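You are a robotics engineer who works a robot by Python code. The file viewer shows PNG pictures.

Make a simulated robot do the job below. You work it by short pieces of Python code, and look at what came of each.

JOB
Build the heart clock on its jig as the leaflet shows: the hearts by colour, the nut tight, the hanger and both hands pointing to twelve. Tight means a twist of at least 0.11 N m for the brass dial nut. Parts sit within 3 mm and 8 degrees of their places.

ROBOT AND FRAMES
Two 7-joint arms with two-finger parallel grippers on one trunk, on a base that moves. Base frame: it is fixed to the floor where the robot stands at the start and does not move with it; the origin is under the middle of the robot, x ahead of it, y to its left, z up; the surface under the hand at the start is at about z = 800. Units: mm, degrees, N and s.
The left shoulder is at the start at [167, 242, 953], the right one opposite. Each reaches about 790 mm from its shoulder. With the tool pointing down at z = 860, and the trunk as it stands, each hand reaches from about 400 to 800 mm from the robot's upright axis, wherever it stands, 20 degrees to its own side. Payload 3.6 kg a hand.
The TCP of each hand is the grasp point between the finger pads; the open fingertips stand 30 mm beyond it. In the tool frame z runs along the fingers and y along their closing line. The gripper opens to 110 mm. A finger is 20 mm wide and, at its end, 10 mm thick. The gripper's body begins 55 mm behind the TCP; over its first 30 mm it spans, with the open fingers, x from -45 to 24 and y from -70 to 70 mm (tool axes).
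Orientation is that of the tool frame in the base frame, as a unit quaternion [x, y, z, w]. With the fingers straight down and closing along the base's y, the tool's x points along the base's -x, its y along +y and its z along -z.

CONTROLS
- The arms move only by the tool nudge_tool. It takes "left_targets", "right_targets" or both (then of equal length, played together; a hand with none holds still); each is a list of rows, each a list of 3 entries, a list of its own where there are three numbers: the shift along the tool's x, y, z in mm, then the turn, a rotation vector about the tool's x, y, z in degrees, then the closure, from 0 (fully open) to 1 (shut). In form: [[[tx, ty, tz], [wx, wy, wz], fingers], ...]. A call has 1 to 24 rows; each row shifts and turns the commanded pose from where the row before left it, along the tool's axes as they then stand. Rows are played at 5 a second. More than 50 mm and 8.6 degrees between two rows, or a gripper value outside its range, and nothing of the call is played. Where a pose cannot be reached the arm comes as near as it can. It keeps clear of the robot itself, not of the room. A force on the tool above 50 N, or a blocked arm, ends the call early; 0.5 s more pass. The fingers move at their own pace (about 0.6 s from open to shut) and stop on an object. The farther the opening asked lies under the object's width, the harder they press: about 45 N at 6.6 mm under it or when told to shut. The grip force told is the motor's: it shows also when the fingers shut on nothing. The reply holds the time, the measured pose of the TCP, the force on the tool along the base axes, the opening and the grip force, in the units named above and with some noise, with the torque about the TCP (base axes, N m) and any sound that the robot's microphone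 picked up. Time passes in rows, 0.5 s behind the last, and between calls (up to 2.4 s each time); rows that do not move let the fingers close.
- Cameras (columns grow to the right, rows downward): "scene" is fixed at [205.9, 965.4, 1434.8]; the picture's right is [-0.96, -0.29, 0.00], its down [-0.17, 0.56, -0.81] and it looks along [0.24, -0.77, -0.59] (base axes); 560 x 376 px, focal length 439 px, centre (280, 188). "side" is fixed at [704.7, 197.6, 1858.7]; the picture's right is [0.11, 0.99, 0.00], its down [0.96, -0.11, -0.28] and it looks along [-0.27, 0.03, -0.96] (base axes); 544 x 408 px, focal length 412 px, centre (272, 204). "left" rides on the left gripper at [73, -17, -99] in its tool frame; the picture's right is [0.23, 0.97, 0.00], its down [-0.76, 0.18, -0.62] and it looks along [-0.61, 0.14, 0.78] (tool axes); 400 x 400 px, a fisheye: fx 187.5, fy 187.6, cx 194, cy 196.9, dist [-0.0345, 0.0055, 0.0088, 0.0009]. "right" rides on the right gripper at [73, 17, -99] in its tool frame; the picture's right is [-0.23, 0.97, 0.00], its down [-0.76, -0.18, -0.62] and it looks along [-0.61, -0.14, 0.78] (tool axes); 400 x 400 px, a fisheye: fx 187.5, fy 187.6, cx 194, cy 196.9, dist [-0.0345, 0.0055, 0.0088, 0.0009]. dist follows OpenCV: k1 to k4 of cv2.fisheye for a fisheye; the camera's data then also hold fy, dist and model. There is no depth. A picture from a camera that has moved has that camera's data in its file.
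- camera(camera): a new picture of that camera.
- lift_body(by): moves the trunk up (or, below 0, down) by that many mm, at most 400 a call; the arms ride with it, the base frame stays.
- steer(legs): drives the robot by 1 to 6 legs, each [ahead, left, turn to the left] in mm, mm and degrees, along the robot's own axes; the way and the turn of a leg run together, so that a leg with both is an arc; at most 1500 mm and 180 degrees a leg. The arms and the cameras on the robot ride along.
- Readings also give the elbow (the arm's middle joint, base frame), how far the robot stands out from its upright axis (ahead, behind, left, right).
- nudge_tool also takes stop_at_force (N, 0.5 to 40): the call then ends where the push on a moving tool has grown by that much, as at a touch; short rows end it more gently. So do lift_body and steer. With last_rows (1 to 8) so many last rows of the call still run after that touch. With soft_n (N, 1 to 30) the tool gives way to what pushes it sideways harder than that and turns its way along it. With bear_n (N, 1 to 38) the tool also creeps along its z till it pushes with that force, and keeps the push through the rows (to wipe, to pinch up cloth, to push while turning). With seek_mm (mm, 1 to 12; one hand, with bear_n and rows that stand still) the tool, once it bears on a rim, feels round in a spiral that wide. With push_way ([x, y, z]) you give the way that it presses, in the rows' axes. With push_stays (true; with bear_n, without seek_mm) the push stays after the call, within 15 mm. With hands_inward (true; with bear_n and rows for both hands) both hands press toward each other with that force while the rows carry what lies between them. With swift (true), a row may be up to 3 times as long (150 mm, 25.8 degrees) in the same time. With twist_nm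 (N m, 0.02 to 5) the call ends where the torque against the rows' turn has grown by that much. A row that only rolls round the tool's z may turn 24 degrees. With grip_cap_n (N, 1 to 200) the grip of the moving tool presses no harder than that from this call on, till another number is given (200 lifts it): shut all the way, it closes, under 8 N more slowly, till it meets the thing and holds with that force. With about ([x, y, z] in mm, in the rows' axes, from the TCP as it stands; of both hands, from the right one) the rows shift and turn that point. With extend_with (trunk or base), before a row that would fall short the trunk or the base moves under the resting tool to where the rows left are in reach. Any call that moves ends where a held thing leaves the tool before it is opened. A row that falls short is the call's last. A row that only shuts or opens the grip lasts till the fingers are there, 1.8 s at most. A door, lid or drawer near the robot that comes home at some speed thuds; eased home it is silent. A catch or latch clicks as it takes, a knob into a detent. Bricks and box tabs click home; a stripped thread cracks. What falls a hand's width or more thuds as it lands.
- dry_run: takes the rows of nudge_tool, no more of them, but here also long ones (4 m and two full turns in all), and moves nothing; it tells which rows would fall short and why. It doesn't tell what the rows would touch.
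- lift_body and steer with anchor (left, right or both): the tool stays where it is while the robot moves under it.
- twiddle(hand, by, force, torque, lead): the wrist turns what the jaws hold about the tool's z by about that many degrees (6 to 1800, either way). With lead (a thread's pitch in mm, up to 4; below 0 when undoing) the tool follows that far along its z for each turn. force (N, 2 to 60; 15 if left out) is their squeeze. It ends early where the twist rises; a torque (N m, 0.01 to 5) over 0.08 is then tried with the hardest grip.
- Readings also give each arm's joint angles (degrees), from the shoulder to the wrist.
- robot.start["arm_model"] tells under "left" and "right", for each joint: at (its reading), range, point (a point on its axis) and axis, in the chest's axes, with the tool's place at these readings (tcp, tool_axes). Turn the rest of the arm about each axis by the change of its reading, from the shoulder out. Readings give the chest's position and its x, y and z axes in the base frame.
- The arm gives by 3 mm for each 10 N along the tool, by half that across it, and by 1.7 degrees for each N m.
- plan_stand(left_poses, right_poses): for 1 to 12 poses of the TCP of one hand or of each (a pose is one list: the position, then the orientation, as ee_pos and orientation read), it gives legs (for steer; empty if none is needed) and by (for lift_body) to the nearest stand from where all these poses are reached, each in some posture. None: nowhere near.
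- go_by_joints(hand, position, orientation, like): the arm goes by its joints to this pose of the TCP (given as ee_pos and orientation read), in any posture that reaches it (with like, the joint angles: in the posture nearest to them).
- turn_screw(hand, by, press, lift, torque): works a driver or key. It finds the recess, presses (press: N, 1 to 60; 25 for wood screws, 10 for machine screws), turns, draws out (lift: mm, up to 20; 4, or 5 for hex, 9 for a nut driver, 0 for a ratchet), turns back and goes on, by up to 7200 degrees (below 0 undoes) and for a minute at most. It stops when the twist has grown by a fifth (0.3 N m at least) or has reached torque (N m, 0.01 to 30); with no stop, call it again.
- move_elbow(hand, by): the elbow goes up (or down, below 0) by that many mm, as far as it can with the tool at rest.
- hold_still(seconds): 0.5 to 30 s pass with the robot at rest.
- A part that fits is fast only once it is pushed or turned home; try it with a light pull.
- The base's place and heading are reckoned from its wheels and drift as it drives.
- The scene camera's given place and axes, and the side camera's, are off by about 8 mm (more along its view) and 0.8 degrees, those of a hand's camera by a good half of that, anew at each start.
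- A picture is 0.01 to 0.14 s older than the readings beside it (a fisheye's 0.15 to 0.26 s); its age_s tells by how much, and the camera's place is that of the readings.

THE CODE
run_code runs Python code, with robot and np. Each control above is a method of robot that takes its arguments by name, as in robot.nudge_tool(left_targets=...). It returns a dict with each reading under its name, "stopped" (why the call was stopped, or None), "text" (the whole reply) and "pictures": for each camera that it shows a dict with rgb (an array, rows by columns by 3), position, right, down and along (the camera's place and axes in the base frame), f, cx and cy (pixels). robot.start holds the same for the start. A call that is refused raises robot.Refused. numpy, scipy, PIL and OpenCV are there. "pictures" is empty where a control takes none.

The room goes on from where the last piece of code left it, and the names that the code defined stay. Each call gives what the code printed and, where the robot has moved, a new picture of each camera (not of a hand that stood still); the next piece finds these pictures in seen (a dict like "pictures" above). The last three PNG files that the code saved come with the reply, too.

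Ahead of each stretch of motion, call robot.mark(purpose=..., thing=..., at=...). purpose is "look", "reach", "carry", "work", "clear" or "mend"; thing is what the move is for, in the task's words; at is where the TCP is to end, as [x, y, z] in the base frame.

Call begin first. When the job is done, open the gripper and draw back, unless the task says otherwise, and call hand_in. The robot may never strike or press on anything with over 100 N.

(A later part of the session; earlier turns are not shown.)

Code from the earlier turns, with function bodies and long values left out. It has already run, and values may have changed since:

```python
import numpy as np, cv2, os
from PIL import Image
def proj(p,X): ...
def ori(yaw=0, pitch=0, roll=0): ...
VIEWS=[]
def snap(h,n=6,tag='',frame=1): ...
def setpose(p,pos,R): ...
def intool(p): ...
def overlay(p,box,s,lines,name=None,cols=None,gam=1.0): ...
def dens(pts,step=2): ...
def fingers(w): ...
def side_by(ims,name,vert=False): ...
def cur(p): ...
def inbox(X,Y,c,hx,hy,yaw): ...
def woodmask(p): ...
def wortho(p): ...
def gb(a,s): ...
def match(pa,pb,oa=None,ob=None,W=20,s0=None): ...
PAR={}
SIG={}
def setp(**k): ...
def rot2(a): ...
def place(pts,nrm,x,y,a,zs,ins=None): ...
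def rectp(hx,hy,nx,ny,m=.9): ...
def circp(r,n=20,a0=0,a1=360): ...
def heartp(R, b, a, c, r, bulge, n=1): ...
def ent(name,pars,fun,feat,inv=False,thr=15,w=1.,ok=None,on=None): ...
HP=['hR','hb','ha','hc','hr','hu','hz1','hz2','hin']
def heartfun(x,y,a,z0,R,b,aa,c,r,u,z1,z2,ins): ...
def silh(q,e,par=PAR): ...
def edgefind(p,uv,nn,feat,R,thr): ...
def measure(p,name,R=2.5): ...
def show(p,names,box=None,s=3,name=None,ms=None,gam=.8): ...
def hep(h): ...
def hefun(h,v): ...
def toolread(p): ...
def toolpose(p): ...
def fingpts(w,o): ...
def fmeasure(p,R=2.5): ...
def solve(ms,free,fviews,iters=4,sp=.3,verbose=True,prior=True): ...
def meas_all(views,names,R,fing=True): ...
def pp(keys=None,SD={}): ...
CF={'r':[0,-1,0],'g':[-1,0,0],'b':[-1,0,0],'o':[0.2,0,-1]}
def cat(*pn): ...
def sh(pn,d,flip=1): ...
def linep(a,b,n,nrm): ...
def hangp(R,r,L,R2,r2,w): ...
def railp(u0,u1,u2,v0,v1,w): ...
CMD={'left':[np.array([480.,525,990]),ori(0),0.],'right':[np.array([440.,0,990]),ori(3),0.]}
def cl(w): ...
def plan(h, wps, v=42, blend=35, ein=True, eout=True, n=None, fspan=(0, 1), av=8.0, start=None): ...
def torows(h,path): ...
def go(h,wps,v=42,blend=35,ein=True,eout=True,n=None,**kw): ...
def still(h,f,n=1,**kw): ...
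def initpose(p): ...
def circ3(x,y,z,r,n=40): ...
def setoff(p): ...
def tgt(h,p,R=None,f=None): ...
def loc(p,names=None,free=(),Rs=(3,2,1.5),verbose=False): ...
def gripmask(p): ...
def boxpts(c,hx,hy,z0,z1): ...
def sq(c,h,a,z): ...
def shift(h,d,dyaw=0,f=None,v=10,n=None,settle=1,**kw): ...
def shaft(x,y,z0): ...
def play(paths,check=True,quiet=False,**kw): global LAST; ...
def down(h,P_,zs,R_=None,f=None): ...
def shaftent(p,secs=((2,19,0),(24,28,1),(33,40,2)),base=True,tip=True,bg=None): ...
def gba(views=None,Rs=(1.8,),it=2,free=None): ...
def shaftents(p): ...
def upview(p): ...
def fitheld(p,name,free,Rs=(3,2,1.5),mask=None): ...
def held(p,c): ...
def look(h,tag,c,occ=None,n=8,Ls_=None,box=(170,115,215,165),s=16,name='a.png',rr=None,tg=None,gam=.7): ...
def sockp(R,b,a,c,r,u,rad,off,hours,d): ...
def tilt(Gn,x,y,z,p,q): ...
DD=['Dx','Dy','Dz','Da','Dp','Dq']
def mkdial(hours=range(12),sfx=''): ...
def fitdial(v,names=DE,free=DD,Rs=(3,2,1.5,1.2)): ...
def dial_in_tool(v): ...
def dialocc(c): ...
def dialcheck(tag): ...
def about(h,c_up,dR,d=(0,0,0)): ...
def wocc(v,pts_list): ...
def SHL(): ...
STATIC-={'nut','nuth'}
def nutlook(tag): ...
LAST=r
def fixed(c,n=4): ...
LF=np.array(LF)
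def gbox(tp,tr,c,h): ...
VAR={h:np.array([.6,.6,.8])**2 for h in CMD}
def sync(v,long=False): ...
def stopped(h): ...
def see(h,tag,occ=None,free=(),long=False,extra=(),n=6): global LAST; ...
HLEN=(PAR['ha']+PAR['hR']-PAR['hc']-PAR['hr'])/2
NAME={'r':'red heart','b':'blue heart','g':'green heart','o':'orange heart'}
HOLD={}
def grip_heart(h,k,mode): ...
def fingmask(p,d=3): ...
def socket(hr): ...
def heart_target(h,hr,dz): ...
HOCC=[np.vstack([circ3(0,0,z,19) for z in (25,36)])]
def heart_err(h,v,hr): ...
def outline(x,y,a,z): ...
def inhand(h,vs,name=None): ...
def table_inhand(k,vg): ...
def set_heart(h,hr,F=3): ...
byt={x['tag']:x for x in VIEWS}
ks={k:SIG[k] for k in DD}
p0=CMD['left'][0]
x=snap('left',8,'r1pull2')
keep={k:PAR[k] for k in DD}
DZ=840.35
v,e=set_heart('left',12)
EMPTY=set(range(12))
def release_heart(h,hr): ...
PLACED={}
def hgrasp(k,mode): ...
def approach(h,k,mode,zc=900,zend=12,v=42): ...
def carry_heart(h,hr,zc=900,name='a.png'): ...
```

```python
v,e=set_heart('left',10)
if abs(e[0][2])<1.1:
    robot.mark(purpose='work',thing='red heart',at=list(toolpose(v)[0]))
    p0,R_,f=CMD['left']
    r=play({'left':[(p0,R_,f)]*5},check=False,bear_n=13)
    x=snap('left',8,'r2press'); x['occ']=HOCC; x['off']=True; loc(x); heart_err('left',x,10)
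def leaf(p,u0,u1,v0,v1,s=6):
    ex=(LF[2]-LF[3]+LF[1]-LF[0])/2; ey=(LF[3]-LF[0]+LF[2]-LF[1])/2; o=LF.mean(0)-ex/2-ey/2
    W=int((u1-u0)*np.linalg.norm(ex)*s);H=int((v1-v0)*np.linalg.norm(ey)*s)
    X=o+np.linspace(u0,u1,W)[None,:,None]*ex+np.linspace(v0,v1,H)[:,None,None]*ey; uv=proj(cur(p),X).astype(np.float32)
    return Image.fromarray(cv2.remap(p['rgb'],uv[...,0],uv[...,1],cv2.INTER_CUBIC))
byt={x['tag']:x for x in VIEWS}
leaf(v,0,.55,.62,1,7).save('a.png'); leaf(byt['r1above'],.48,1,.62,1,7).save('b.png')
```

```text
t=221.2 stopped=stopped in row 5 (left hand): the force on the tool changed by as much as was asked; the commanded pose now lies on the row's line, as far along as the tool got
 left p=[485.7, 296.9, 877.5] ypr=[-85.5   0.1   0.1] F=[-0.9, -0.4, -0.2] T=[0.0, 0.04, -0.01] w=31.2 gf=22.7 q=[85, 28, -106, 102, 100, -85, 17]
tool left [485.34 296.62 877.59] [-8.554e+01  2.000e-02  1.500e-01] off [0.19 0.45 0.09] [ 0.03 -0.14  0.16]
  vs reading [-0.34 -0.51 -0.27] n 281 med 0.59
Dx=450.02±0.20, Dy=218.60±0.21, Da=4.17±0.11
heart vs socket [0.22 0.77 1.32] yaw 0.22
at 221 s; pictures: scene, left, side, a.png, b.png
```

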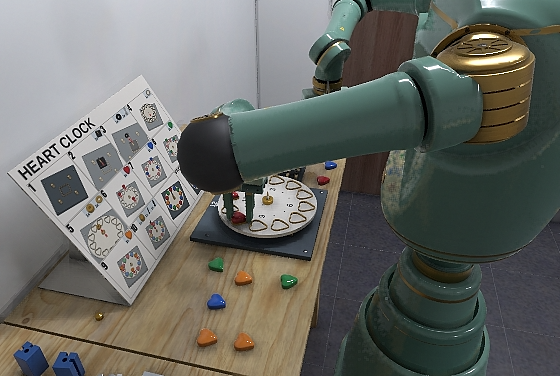

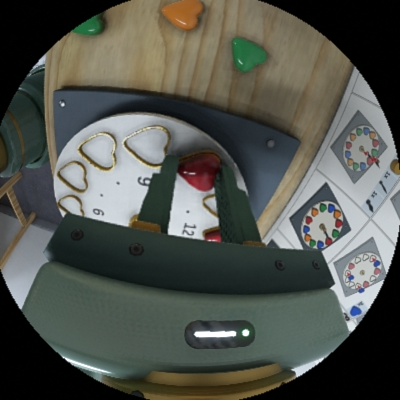

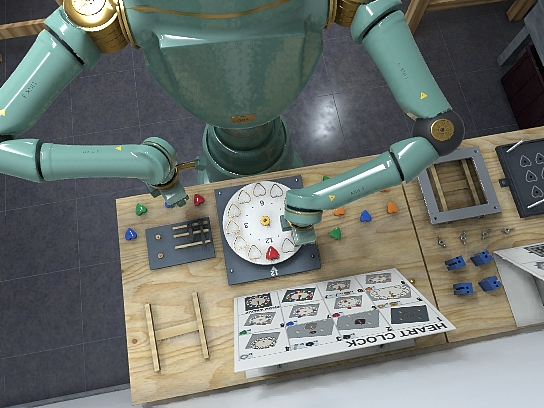

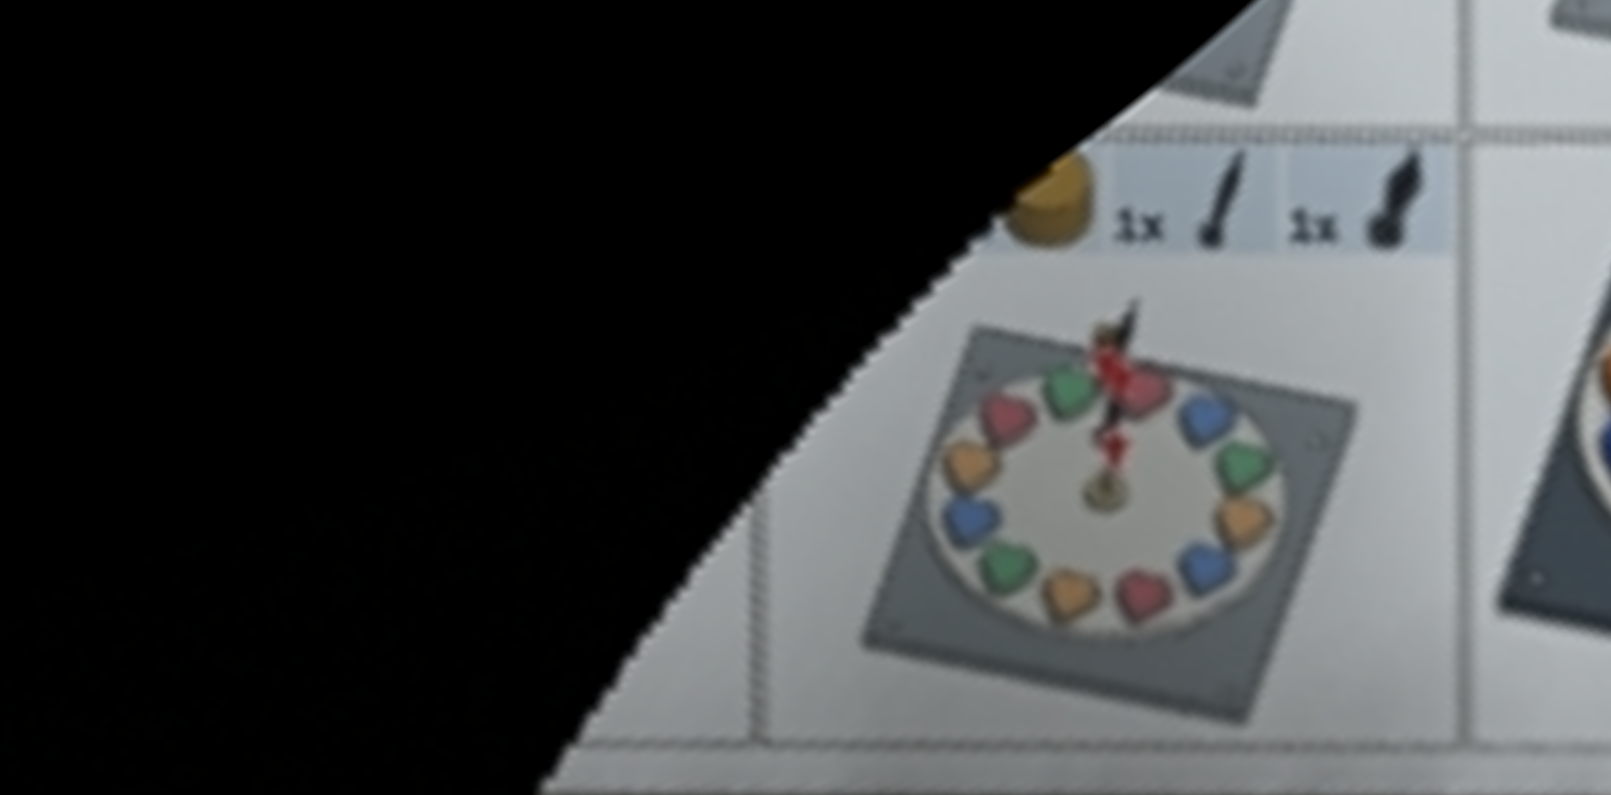

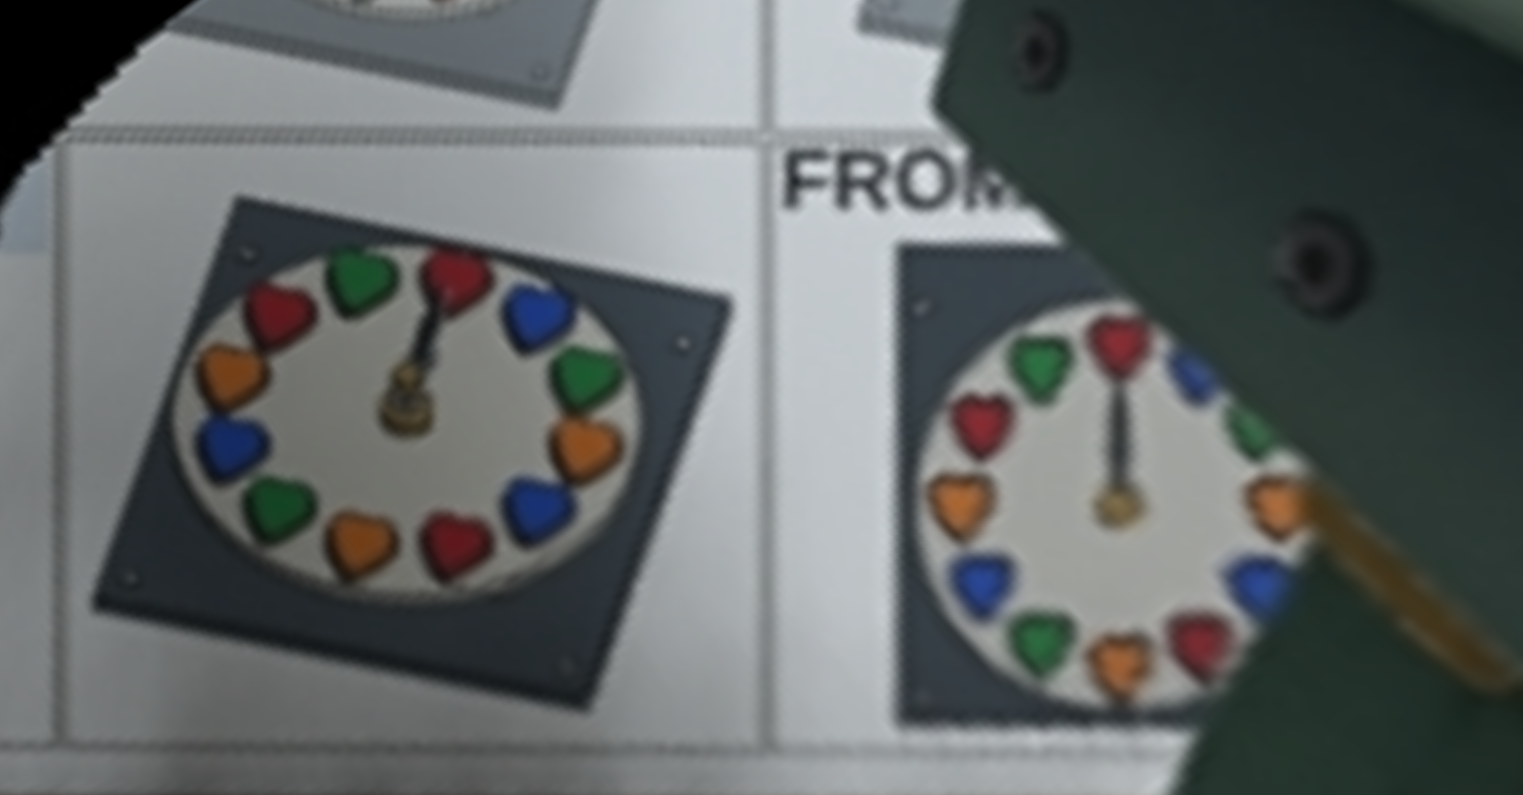

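```python
robot.mark(purpose='work',thing='red heart',at=[485.2,296,876.3])
p0,R_,f=CMD['left']; p0=p0+[-.1,-.55,0]
r=play({'left':[(p0,R_,f)]*6},check=False,bear_n=13)
x=snap('left',8,'r2press'); x['occ']=HOCC; x['off']=True; loc(x,free=['Dx','Dy','Da']); heart_err('left',x,10)
```

```text
t=222.6 stopped=None
 left p=[484.9, 296.9, 875.8] ypr=[-85.5   0.2   0.2] F=[-1.1, 2.2, 11.3] T=[0.04, 0.11, -0.05] w=30.7 gf=26.0 q=[85, 27, -106, 102, 100, -85, 17]
tool left [485.08 296.2  876.11] [-8.554e+01  7.000e-02  2.400e-01] off [-0.09  0.31  3.7 ] [ 0.08 -0.2   0.11]
  vs reading [ 0.05 -0.86  0.33] n 281 med 0.56
Dx=449.99±0.21, Dy=218.68±0.22, Da=4.22±0.12
heart vs socket [ 0.11  0.27 -0.16] yaw 0.17
at 223 s; pictures: scene, side
```

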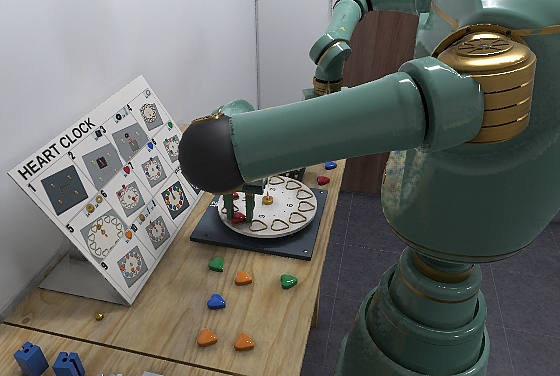

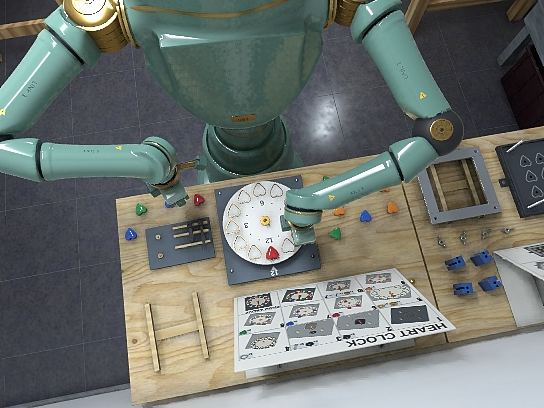

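```python
p0=CMD['left'][0]
r=play({'left':down('left',p0,[p0[2]+3,p0[2]+4.8,p0[2]+6.0,p0[2]+6.0,p0[2]+6.0,p0[2]+6.0])},check=False)
x=snap('left',8,'r2pull'); x['occ']=HOCC; x['off']=True; keep={k:PAR[k] for k in DD}; SIG['Dp']=SIG['Dq']=3; SIG['Dz']=5
loc(x,free=DD); PAR.update(keep); SIG.update(ks); heart_err('left',x,10)
byt={y['tag']:y for y in VIEWS}
side_by([overlay(cur(y),(150,125,245,215),8,[],gam=.6) for y in (byt['r2press'],x)],'a.png')
```

```text
t=223.9 stopped=None
 left p=[484.8, 296.8, 876.8] ypr=[-85.5   0.1   0.1] F=[0.0, 0.3, 0.6] T=[-0.02, -0.03, 0.0] w=30.7 gf=25.9 q=[85, 27, -106, 102, 100, -85, 17]
tool left [485.54 296.28 876.86] [-8.556e+01 -3.000e-02  1.400e-01] off [ 0.38  0.4  -1.55] [-0.02 -0.1   0.09]
  vs reading [ 0.16 -0.99  0.54] n 274 med 0.54
Dx=449.93±0.25, Dy=218.69±0.29, Dz=839.63±0.60, Da=4.02±0.14, Dp=0.29±0.30, Dq=-0.22±0.35
heart vs socket [0.52 0.29 0.59] yaw 0.15
at 224 s; pictures: scene, side, a.png
```

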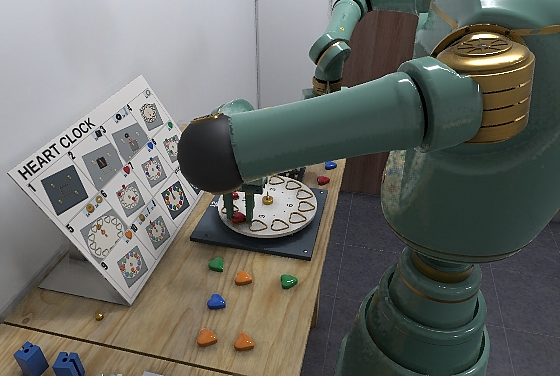

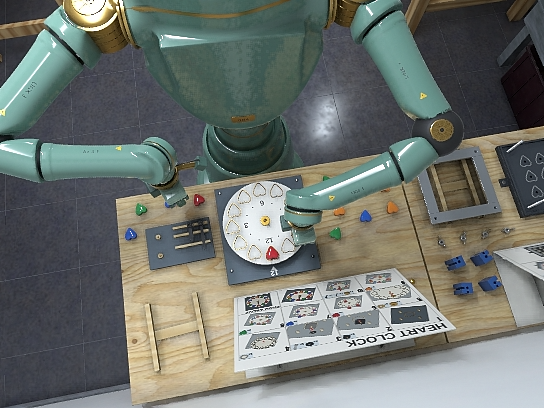

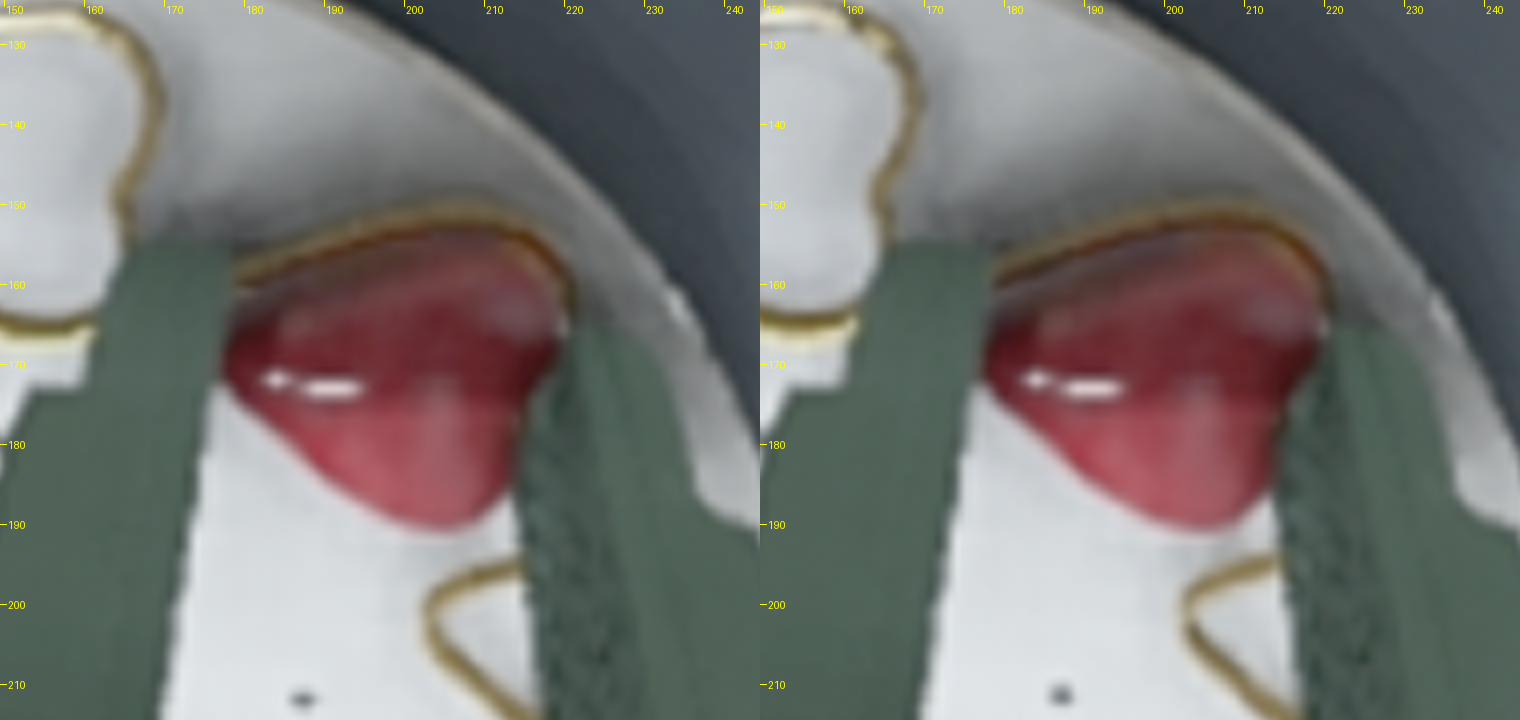

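```python
CMD['left'][0]=np.array([485.3,296.1,876.9]); p0=CMD['left'][0]
r=play({'left':down('left',p0,[p0[2]+1.3]*4)},check=False)
x=snap('left',8,'r2pull2'); x['occ']=HOCC; x['off']=True; loc(x); heart_err('left',x,10)
side_by([overlay(cur(y),(150,125,245,215),8,[],gam=.6) for y in (byt['r2press'],x)],'a.png')
```

```text
t=224.8 stopped=None
 left p=[484.9, 295.4, 877.8] ypr=[-85.5  -0.    0.2] F=[0.2, -0.8, -0.2] T=[0.01, 0.02, -0.02] w=30.7 gf=26.5 q=[85, 28, -106, 102, 100, -85, 17]
tool left [485.01 296.5  878.6 ] [-8.555e+01  1.000e-02  2.000e-01] off [-0.29  0.4   0.4 ] [ 0.02 -0.16  0.11]
  vs reading [0.02 0.01 0.13] n 276 med 0.57
heart vs socket [0.02 0.54 2.34] yaw 0.16
at 225 s; pictures: scene, side, a.png
```

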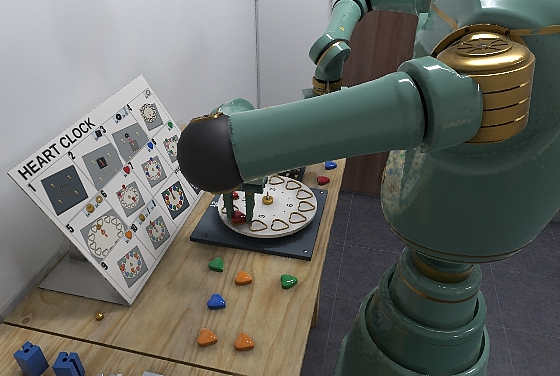

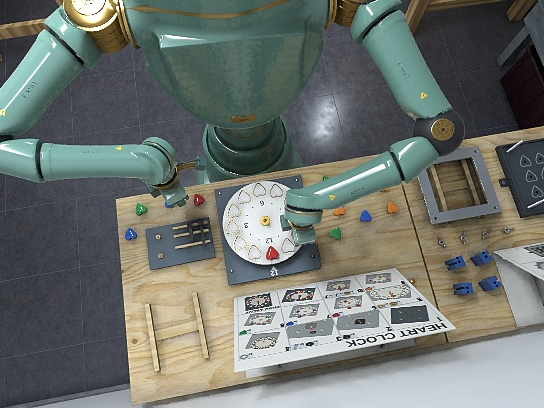

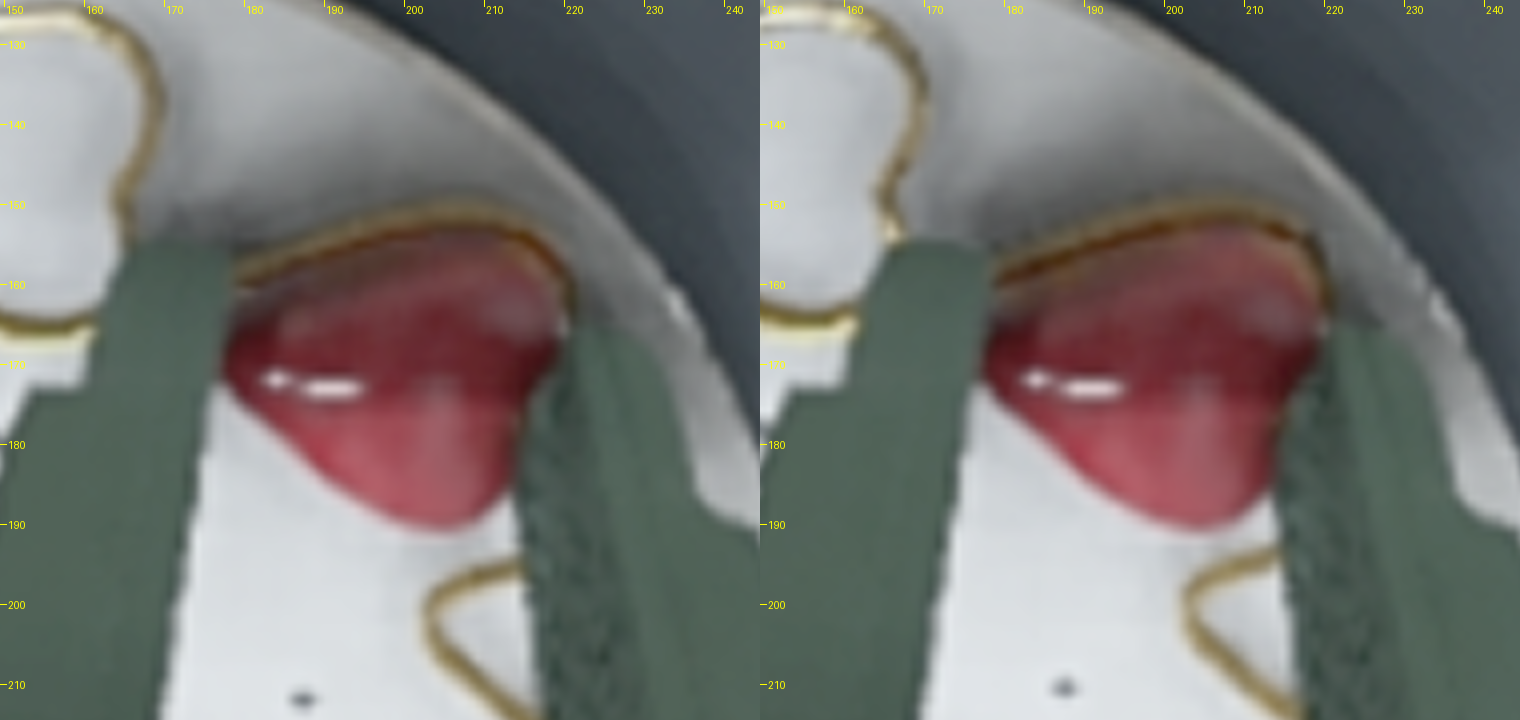

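```python
import inspect
h='left'
g=CMD[h][0]+[0,-.3,-2.3]
robot.mark(purpose='carry',thing='red heart',at=list(g))
r=play({h:down(h,g,[877.2,876.3,875.5,874.7])},stop_at_force=2.5); stopped(h)
v=see(h,'r2in2',occ=HOCC,free=['Dx','Dy','Da']); e=heart_err(h,v,10)
```

```text
t=225.8 stopped=stopped in row 3 (left hand): the force on the tool changed by as much as was asked; the commanded pose now lies on the row's line, as far along as the tool got
 left p=[484.6, 295.6, 878.5] ypr=[-85.5  -0.    0.2] F=[-0.2, 0.6, -0.7] T=[0.01, -0.03, 0.0] w=30.7 gf=26.5 q=[85, 27, -106, 102, 100, -85, 17]
tool left [485.2  295.52 878.73] [-8.554e+01 -4.000e-02  2.300e-01] off [-0.1  -0.58  0.53] [-0.03 -0.2   0.11]
  vs reading [ 0.58 -0.32  0.12] n 276 med 0.58
Dx=449.86±0.20, Dy=218.50±0.23, Da=4.13±0.12
heart vs socket [ 0.24 -0.24  2.47] yaw 0.26
at 226 s; pictures: scene, side
```

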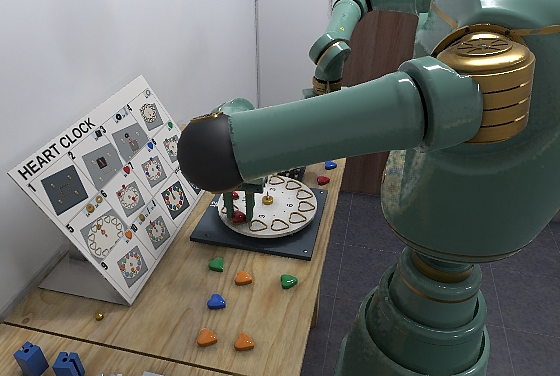

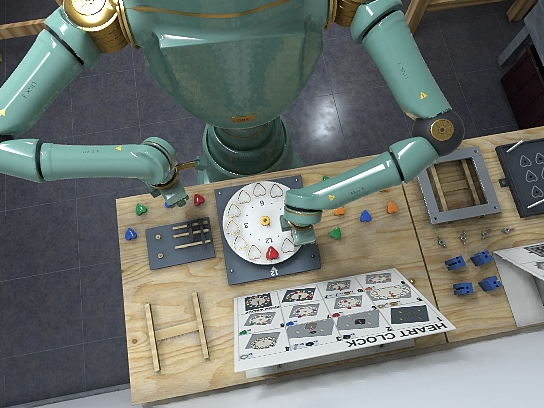

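```python
print(LAST['text']); print(CMD['left'][0])
ims=inhand(h,[v]); e=heart_err(h,v,10)
side_by(ims+[overlay(cur(v),(165,135,232,202),9,[outline(*socket(10),PAR['Da'],DZ+1.9)],gam=.8)],'a.png')
print(VAR, HOCC if len(str(HOCC))<200 else '')
```

```text
time_s: 225.8
left_ee_pos: [484.6, 295.6, 878.5]
left_orientation: [0.679, 0.734, 0.001, 0.001]
left_force: [-0.2, 0.6, -0.7]
left_ft_torque: [0.01, -0.03, 0.0]
left_grip_width: 30.7
left_grip_force: 26.5
left_joint angles: [85.3, 27.4, -106.0, 101.7, 100.0, -85.2, 17.0]
left_elbow: [400.5, 553.4, 1165.9]
right_ee_pos: [370.8, 9.9, 927.5]
right_orientation: [0.543, 0.84, 0.0, 0.003]
right_force: [-0.1, 1.0, -0.9]
right_ft_torque: [-0.01, -0.01, -0.01]
right_grip_width: 41.8
right_grip_force: 0.0
right_joint angles: [88.8, 49.8, -108.1, 135.6, -138.8, 92.5, -52.6]
right_elbow: [338.1, -268.2, 1190.4]
left joints allow a turn about the tool's z of: [190.0, -160.0]
trunk travel left (down, up): [-345.0, 418.0]
robot x, y, heading: [58.2, 195.9, -0.1]
stands out: [485.0, 314.0, 427.0, 531.0]
chest position: [97.9, 193.6, 1231.2]
chest axes: [[0.9939, 0.0024, -0.1106], [-0.0024, 1.0, 0.0001], [0.1106, 0.0002, 0.9939]]
stopped in row 3 (left hand): the force on the tool changed by as much as was asked; the commanded pose now lies on the row's line, as far along as the tool got
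[485.23580386 295.7394765  878.6601614 ]
Kx=0.13±0.15, Ky=2.08±0.22, Ka=90.02±0.64
heart vs socket [ 0.29 -0.29  2.47] yaw 0.34
{'left': array([0.16486697, 0.16486697, 0.2273729 ]), 'right': array([0.36, 0.36, 0.64])}
at 226 s; pictures: a.png
```

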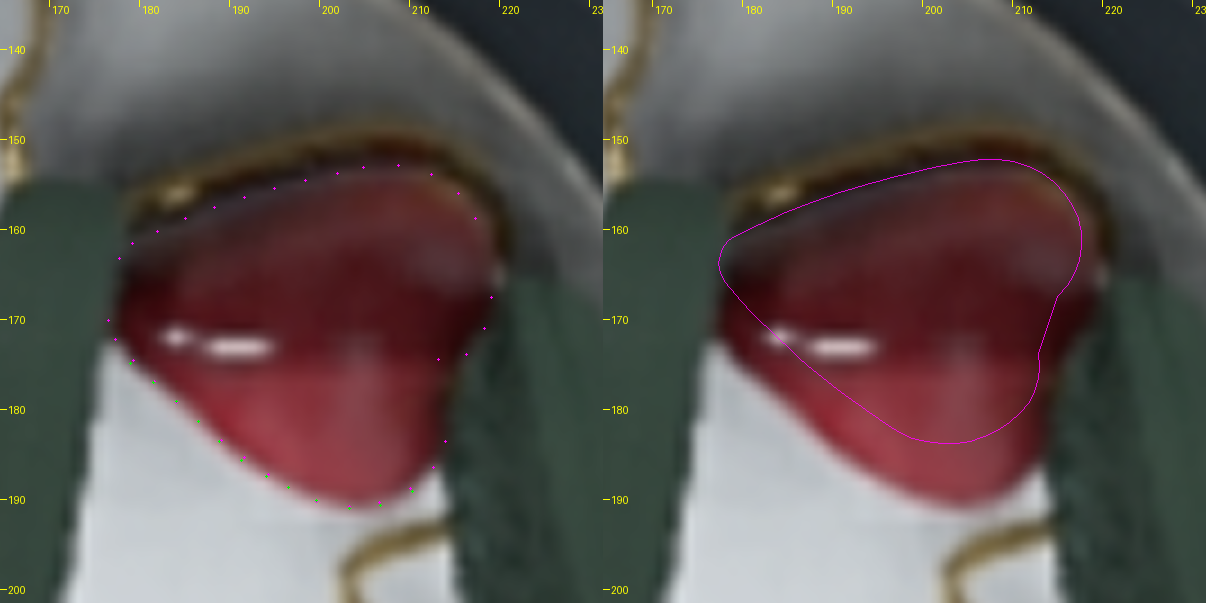

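```python
g,ya=heart_target(h,10,0); print(g,ya)
robot.mark(purpose='carry',thing='red heart',at=list(g))
r=play({h:down(h,g+[-.05,.15,0],[878.9,878.2,877.2,876.2,875.4,874.6],ori(ya))},stop_at_force=3.5); stopped(h)
v=see(h,'r2in3',occ=HOCC,free=['Dx','Dy','Da']); e=heart_err(h,v,10)
```

```text
[485.0589717  295.80120662 876.27099852] -85.88549506686033
t=227.6 stopped=stopped in row 6 (left hand): the force on the tool changed by as much as was asked; the commanded pose now lies on the row's line, as far along as the tool got
 left p=[485.0, 295.7, 876.1] ypr=[-86.   -0.    0.2] F=[0.2, 0.2, 1.8] T=[0.01, 0.0, -0.01] w=30.7 gf=26.4 q=[85, 28, -106, 102, 100, -85, 16]
tool left [484.91 295.97 876.38] [-8.606e+01 -3.000e-02  2.200e-01] off [-0.09  0.02  0.28] [-0.02 -0.22 -0.17]
  vs reading [-0.25 -0.38  0.02] n 275 med 0.56
Dx=450.04±0.21, Dy=218.36±0.22, Da=4.14±0.12
heart vs socket [-0.18  0.28  0.11] yaw -0.18
at 228 s; pictures: scene, side
```

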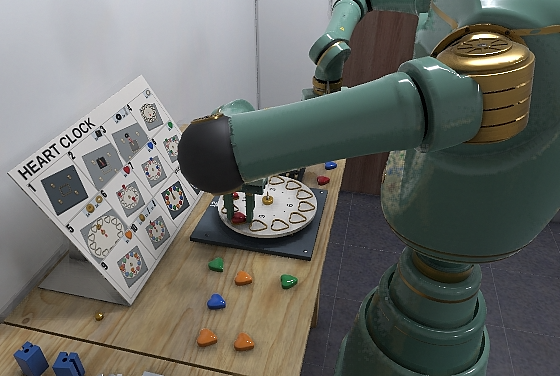

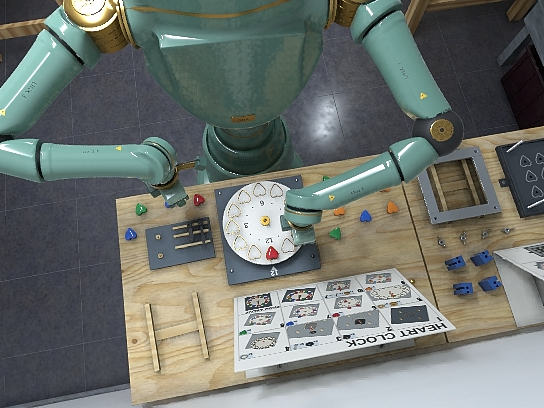

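```python
print(sorted(STATIC))
release_heart('left',10)
robot.mark(purpose='reach',thing='red heart',at=list(hgrasp('r3','axis')[0]))
pl=approach('left','b1','axis',zc=900,zend=45); pr=approach('right','r3','axis',zc=885,zend=14)
print(len(pl),len(pr))
n=len(pl)
r=play({'left':pl,'right':[(CMD['right'][0],CMD['right'][1],CMD['right'][2])]*max(0,n-len(pr))+pr})
vl=see('left','b1hover',free=['b1x','b1y','b1a'],long=True)
vr=see('right','r3hover',free=['r3x','r3y','r3a'],long=True)
side_by([show(vl,['b1'],(120,100,280,260),4,ms=vl['ms']),show(vr,['r3'],(120,100,280,260),4,ms=vr['ms'])],'a.png')
```

```text
['De', 'Dsi', 'Dso', 'b1', 'b2', 'b3', 'edge', 'g1', 'g2', 'g3', 'jig', 'o1', 'o2', 'o3', 'peg', 'r3', 'rails', 'tray']
8 5
t=231.3 stopped=None
 left p=[458.8, 487.5, 879.8] ypr=[-95.8  -0.1  -0.2] F=[-0.1, 0.2, -0.4] T=[-0.01, 0.01, 0.02] w=41.1 gf=0.0 q=[83, 60, -105, 113, 96, -82, -16]
 right p=[356.8, 47.0, 852.0] ypr=[-65.3  -0.4   0.1] F=[-0.4, 0.5, 0.0] T=[0.0, -0.02, 0.02] w=41.8 gf=0.1 q=[78, 40, -112, 128, -149, 88, -44]
tool left [459.65 487.64 879.82] [-95.77  -0.12  -0.17] off [0.59 1.22 0.19] [-0.1   0.18 -0.08]
  vs reading [ 0.47 -0.16  0.02] n 120 med 0.54
b1x=461.47±0.27, b1y=486.03±0.26, b1a=-5.42±1.43
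tool right [356.92  46.42 850.79] [-65.23  -0.45   0.09] off [-0.43 -0.04  2.16] [-0.37 -0.27  0.34]
  vs reading [ 0.33 -0.26 -0.23] n 325 med 0.78
r3x=360.11±0.36, r3y=46.58±0.27, r3a=24.74±2.00
at 231 s; pictures: scene, right, left, side, a.png
```

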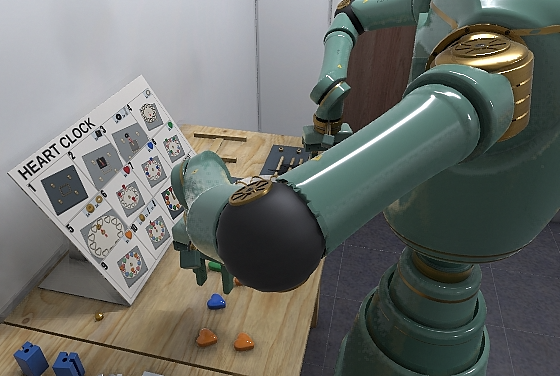

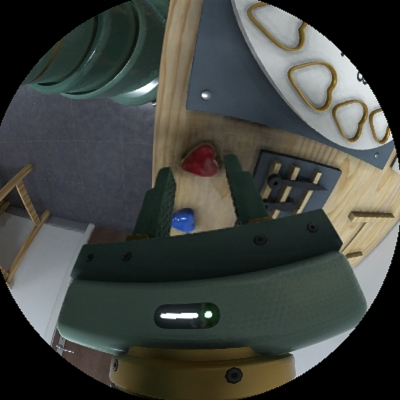

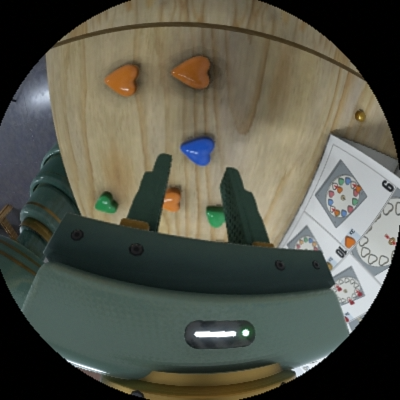

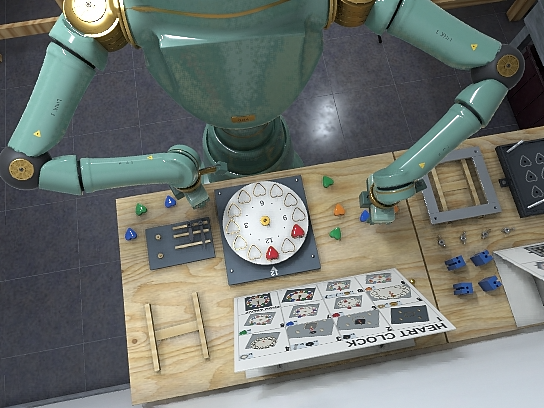

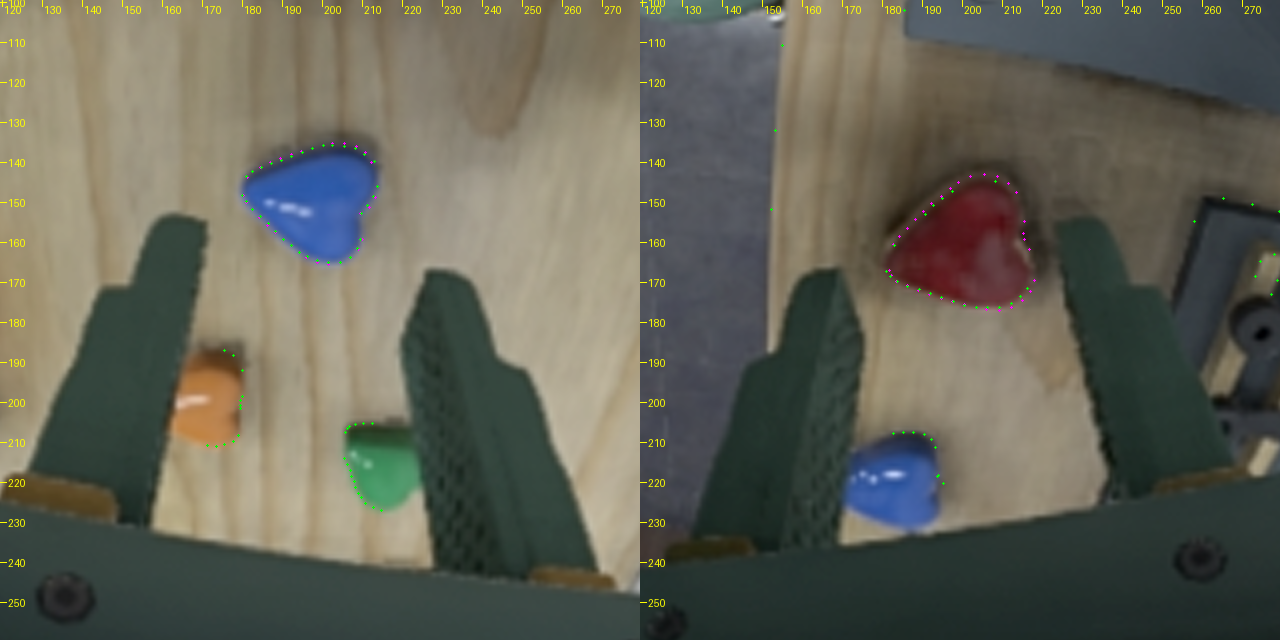

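```python
h='right'
print(CMD[h][0],VAR[h])
v=grip_heart(h,'r3','axis')
v=carry_heart(h,5,zc=897)
```

```text
[357.25293406  46.44916006 849.376636  ] [0.28745223 0.28745223 0.42859459]
t=233.4 stopped=None
 right p=[358.0, 45.5, 835.4] ypr=[-65.3  -0.4  -0. ] F=[0.0, -0.1, -0.4] T=[-0.01, -0.01, 0.02] w=31.0 gf=22.3 q=[76, 39, -113, 126, -150, 86, -45]
tool right [357.22  44.94 836.12] [-65.17  -0.49  -0.07] off [-0.96 -0.74  1.49] [-0.47 -0.14  0.09]
  vs reading [-0.28  0.37 -0.22] n 241 med 0.82
from table pose [ -0.58   3.35 -36.68] 89.9
Kx=-0.66±0.15, Ky=2.15±0.21, Ka=89.91±0.65
t=235.3 stopped=None
 right p=[375.6, 168.1, 884.6] ypr=[-85.9  -0.2   0.3] F=[0.4, 0.7, 0.6] T=[-0.01, -0.01, -0.01] w=31.0 gf=22.6 q=[77, 18, -102, 116, -146, 100, -23]
tool right [375.22 167.94 883.58] [-85.9   -0.17   0.3 ] off [-1.37 -1.36 -0.46] [-0.15 -0.31 -0.13]
  vs reading [ 0.08 -0.16 -0.94] n 455 med 0.44
Dx=450.23±0.13, Dy=218.69±0.23, Da=4.17±0.06
Kx=-0.55±0.12, Ky=2.20±0.18, Ka=90.12±0.60
heart vs socket [-1.33 -1.86  6.55] yaw 0.04
at 235 s; pictures: scene, right, side, a.png
```

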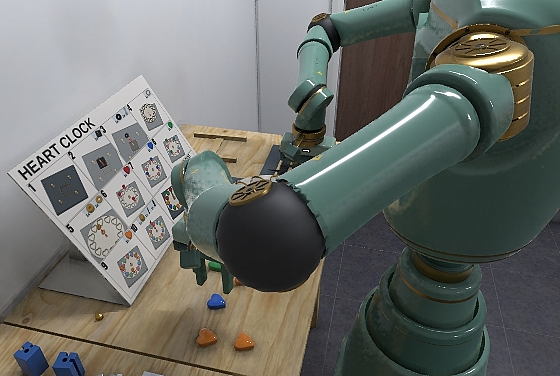

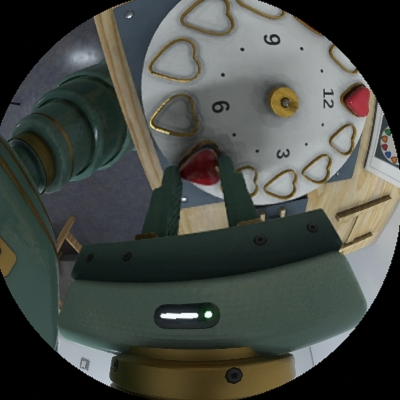

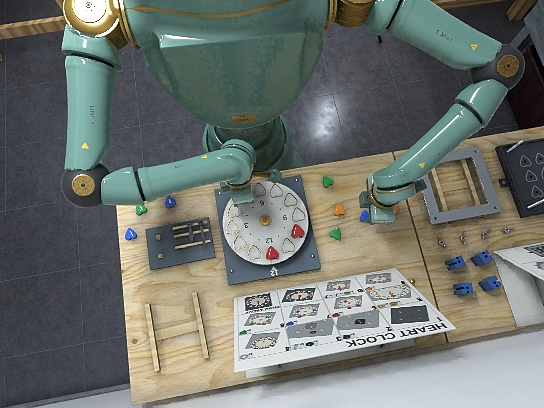

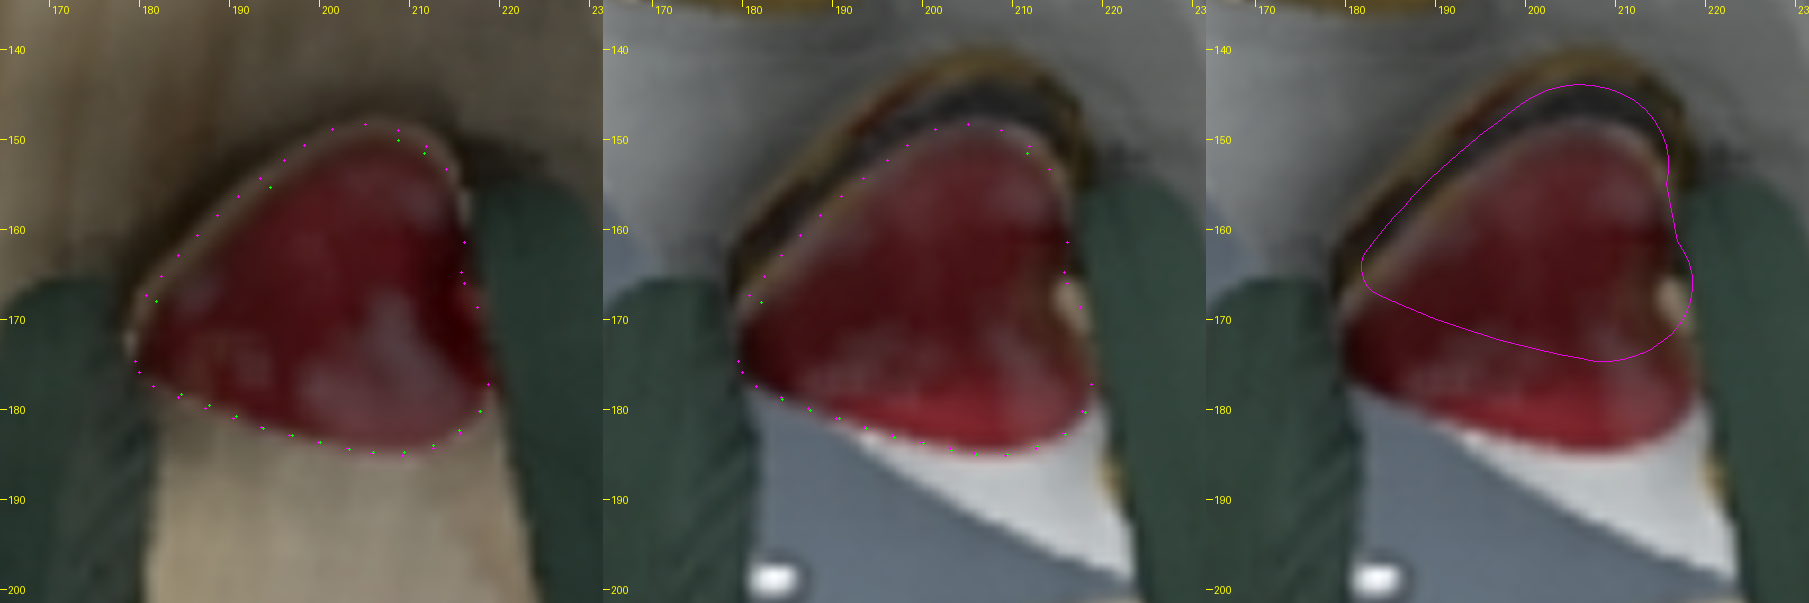

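```python
def near_heart(h,hr,dz=3.8):
    g,ya=heart_target(h,hr,dz); p0=CMD[h][0]
    r=play({h:[(p0+(g-p0)*[.8,.8,.55],ori(ya),1.),(g,ori(ya),1.)]},check=False)
    v=see(h,HOLD[h]['k']+'near',occ=HOCC,free=['Dx','Dy','Da']); return v,heart_err(h,v,hr)
def set_heart(h,hr,F=3.5):
    g,ya=heart_target(h,hr,0); z0=CMD[h][0][2]
    zs=[z0-.6]+list(np.arange(g[2]+3.2,g[2]-3,-1.1)); zs=[z for i,z in enumerate(zs) if i==0 or z<zs[0]-.5]
    r=play({h:down(h,g,zs,ori(ya))},stop_at_force=F); stopped(h)
    v=see(h,HOLD[h]['k']+'in',occ=HOCC,free=['Dx','Dy','Da']); return v,heart_err(h,v,hr)
v,e=near_heart(h,5)
if np.linalg.norm(e[0][:2])<1.1: v,e=set_heart(h,5)
overlay(cur(v),(165,125,232,202),9,[outline(*socket(5),PAR['Da'],DZ+1.9)],'a.png',gam=.8)
```

```text
t=235.9 stopped=None
 right p=[374.9, 169.0, 880.8] ypr=[-85.9  -0.2   0.3] F=[-0.7, 0.2, 0.2] T=[0.02, -0.01, 0.02] w=31.0 gf=22.3 q=[77, 18, -102, 115, -146, 99, -23]
tool right [375.77 168.   881.09] [-85.84  -0.2    0.35] off [-0.98 -1.7   0.25] [-0.17 -0.36  0.11]
  vs reading [ 0.47 -0.33  0.21] n 448 med 0.46
Dx=450.11±0.13, Dy=218.64±0.23, Da=4.16±0.06
heart vs socket [-0.62 -1.77  4.06] yaw 0.12
at 236 s; pictures: scene, right, side, a.png
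```

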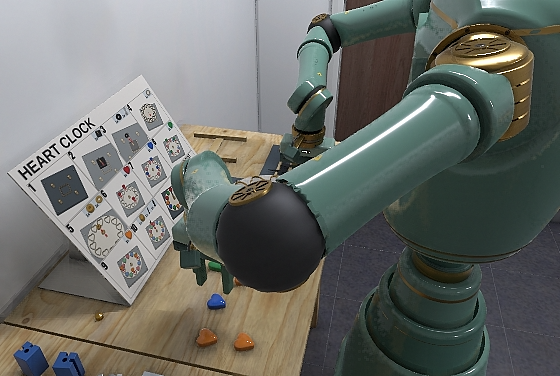

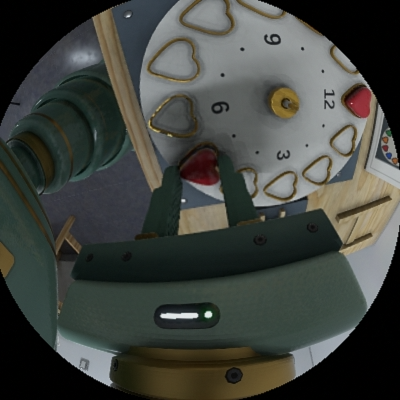

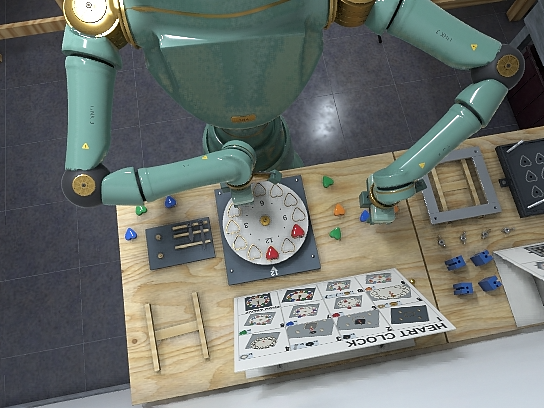

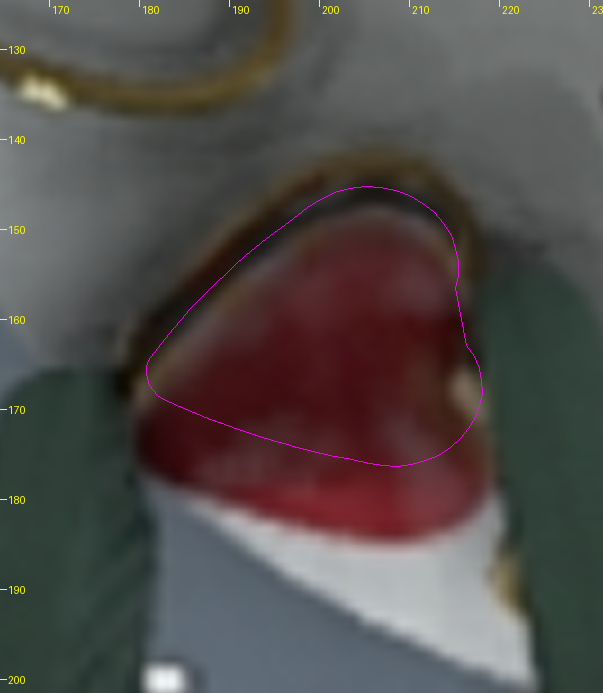

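```python
off=toolpose(v)[0]-CMD[h][0]; print(off); CMD[h][0]=CMD[h][0]+off*[.9,.75,0]
v,e=set_heart(h,5)
overlay(cur(v),(165,125,232,202),9,[outline(*socket(5),PAR['Da'],DZ+1.9)],'a.png',gam=.8)
```

```text
[-0.63293387 -1.09610939  0.15172572]
t=237.3 stopped=stopped in row 4 (right hand): the force on the tool changed by as much as was asked; the commanded pose now lies on the row's line, as far along as the tool got
 right p=[376.9, 170.8, 879.0] ypr=[-85.9  -0.1   0.2] F=[-1.4, -0.2, -0.1] T=[0.01, -0.01, -0.01] w=31.0 gf=22.4 q=[77, 17, -102, 115, -146, 99, -23]
tool right [376.91 170.26 879.46] [-8.586e+01 -8.000e-02  2.700e-01] off [0.29 0.59 0.46] [-0.07 -0.27  0.1 ]
  vs reading [ 0.22  0.08 -0.16] n 436 med 0.46
Dx=450.29±0.13, Dy=218.28±0.23, Da=4.08±0.06
heart vs socket [0.34 0.81 2.43] yaw 0.18
at 237 s; pictures: scene, side, a.png
```

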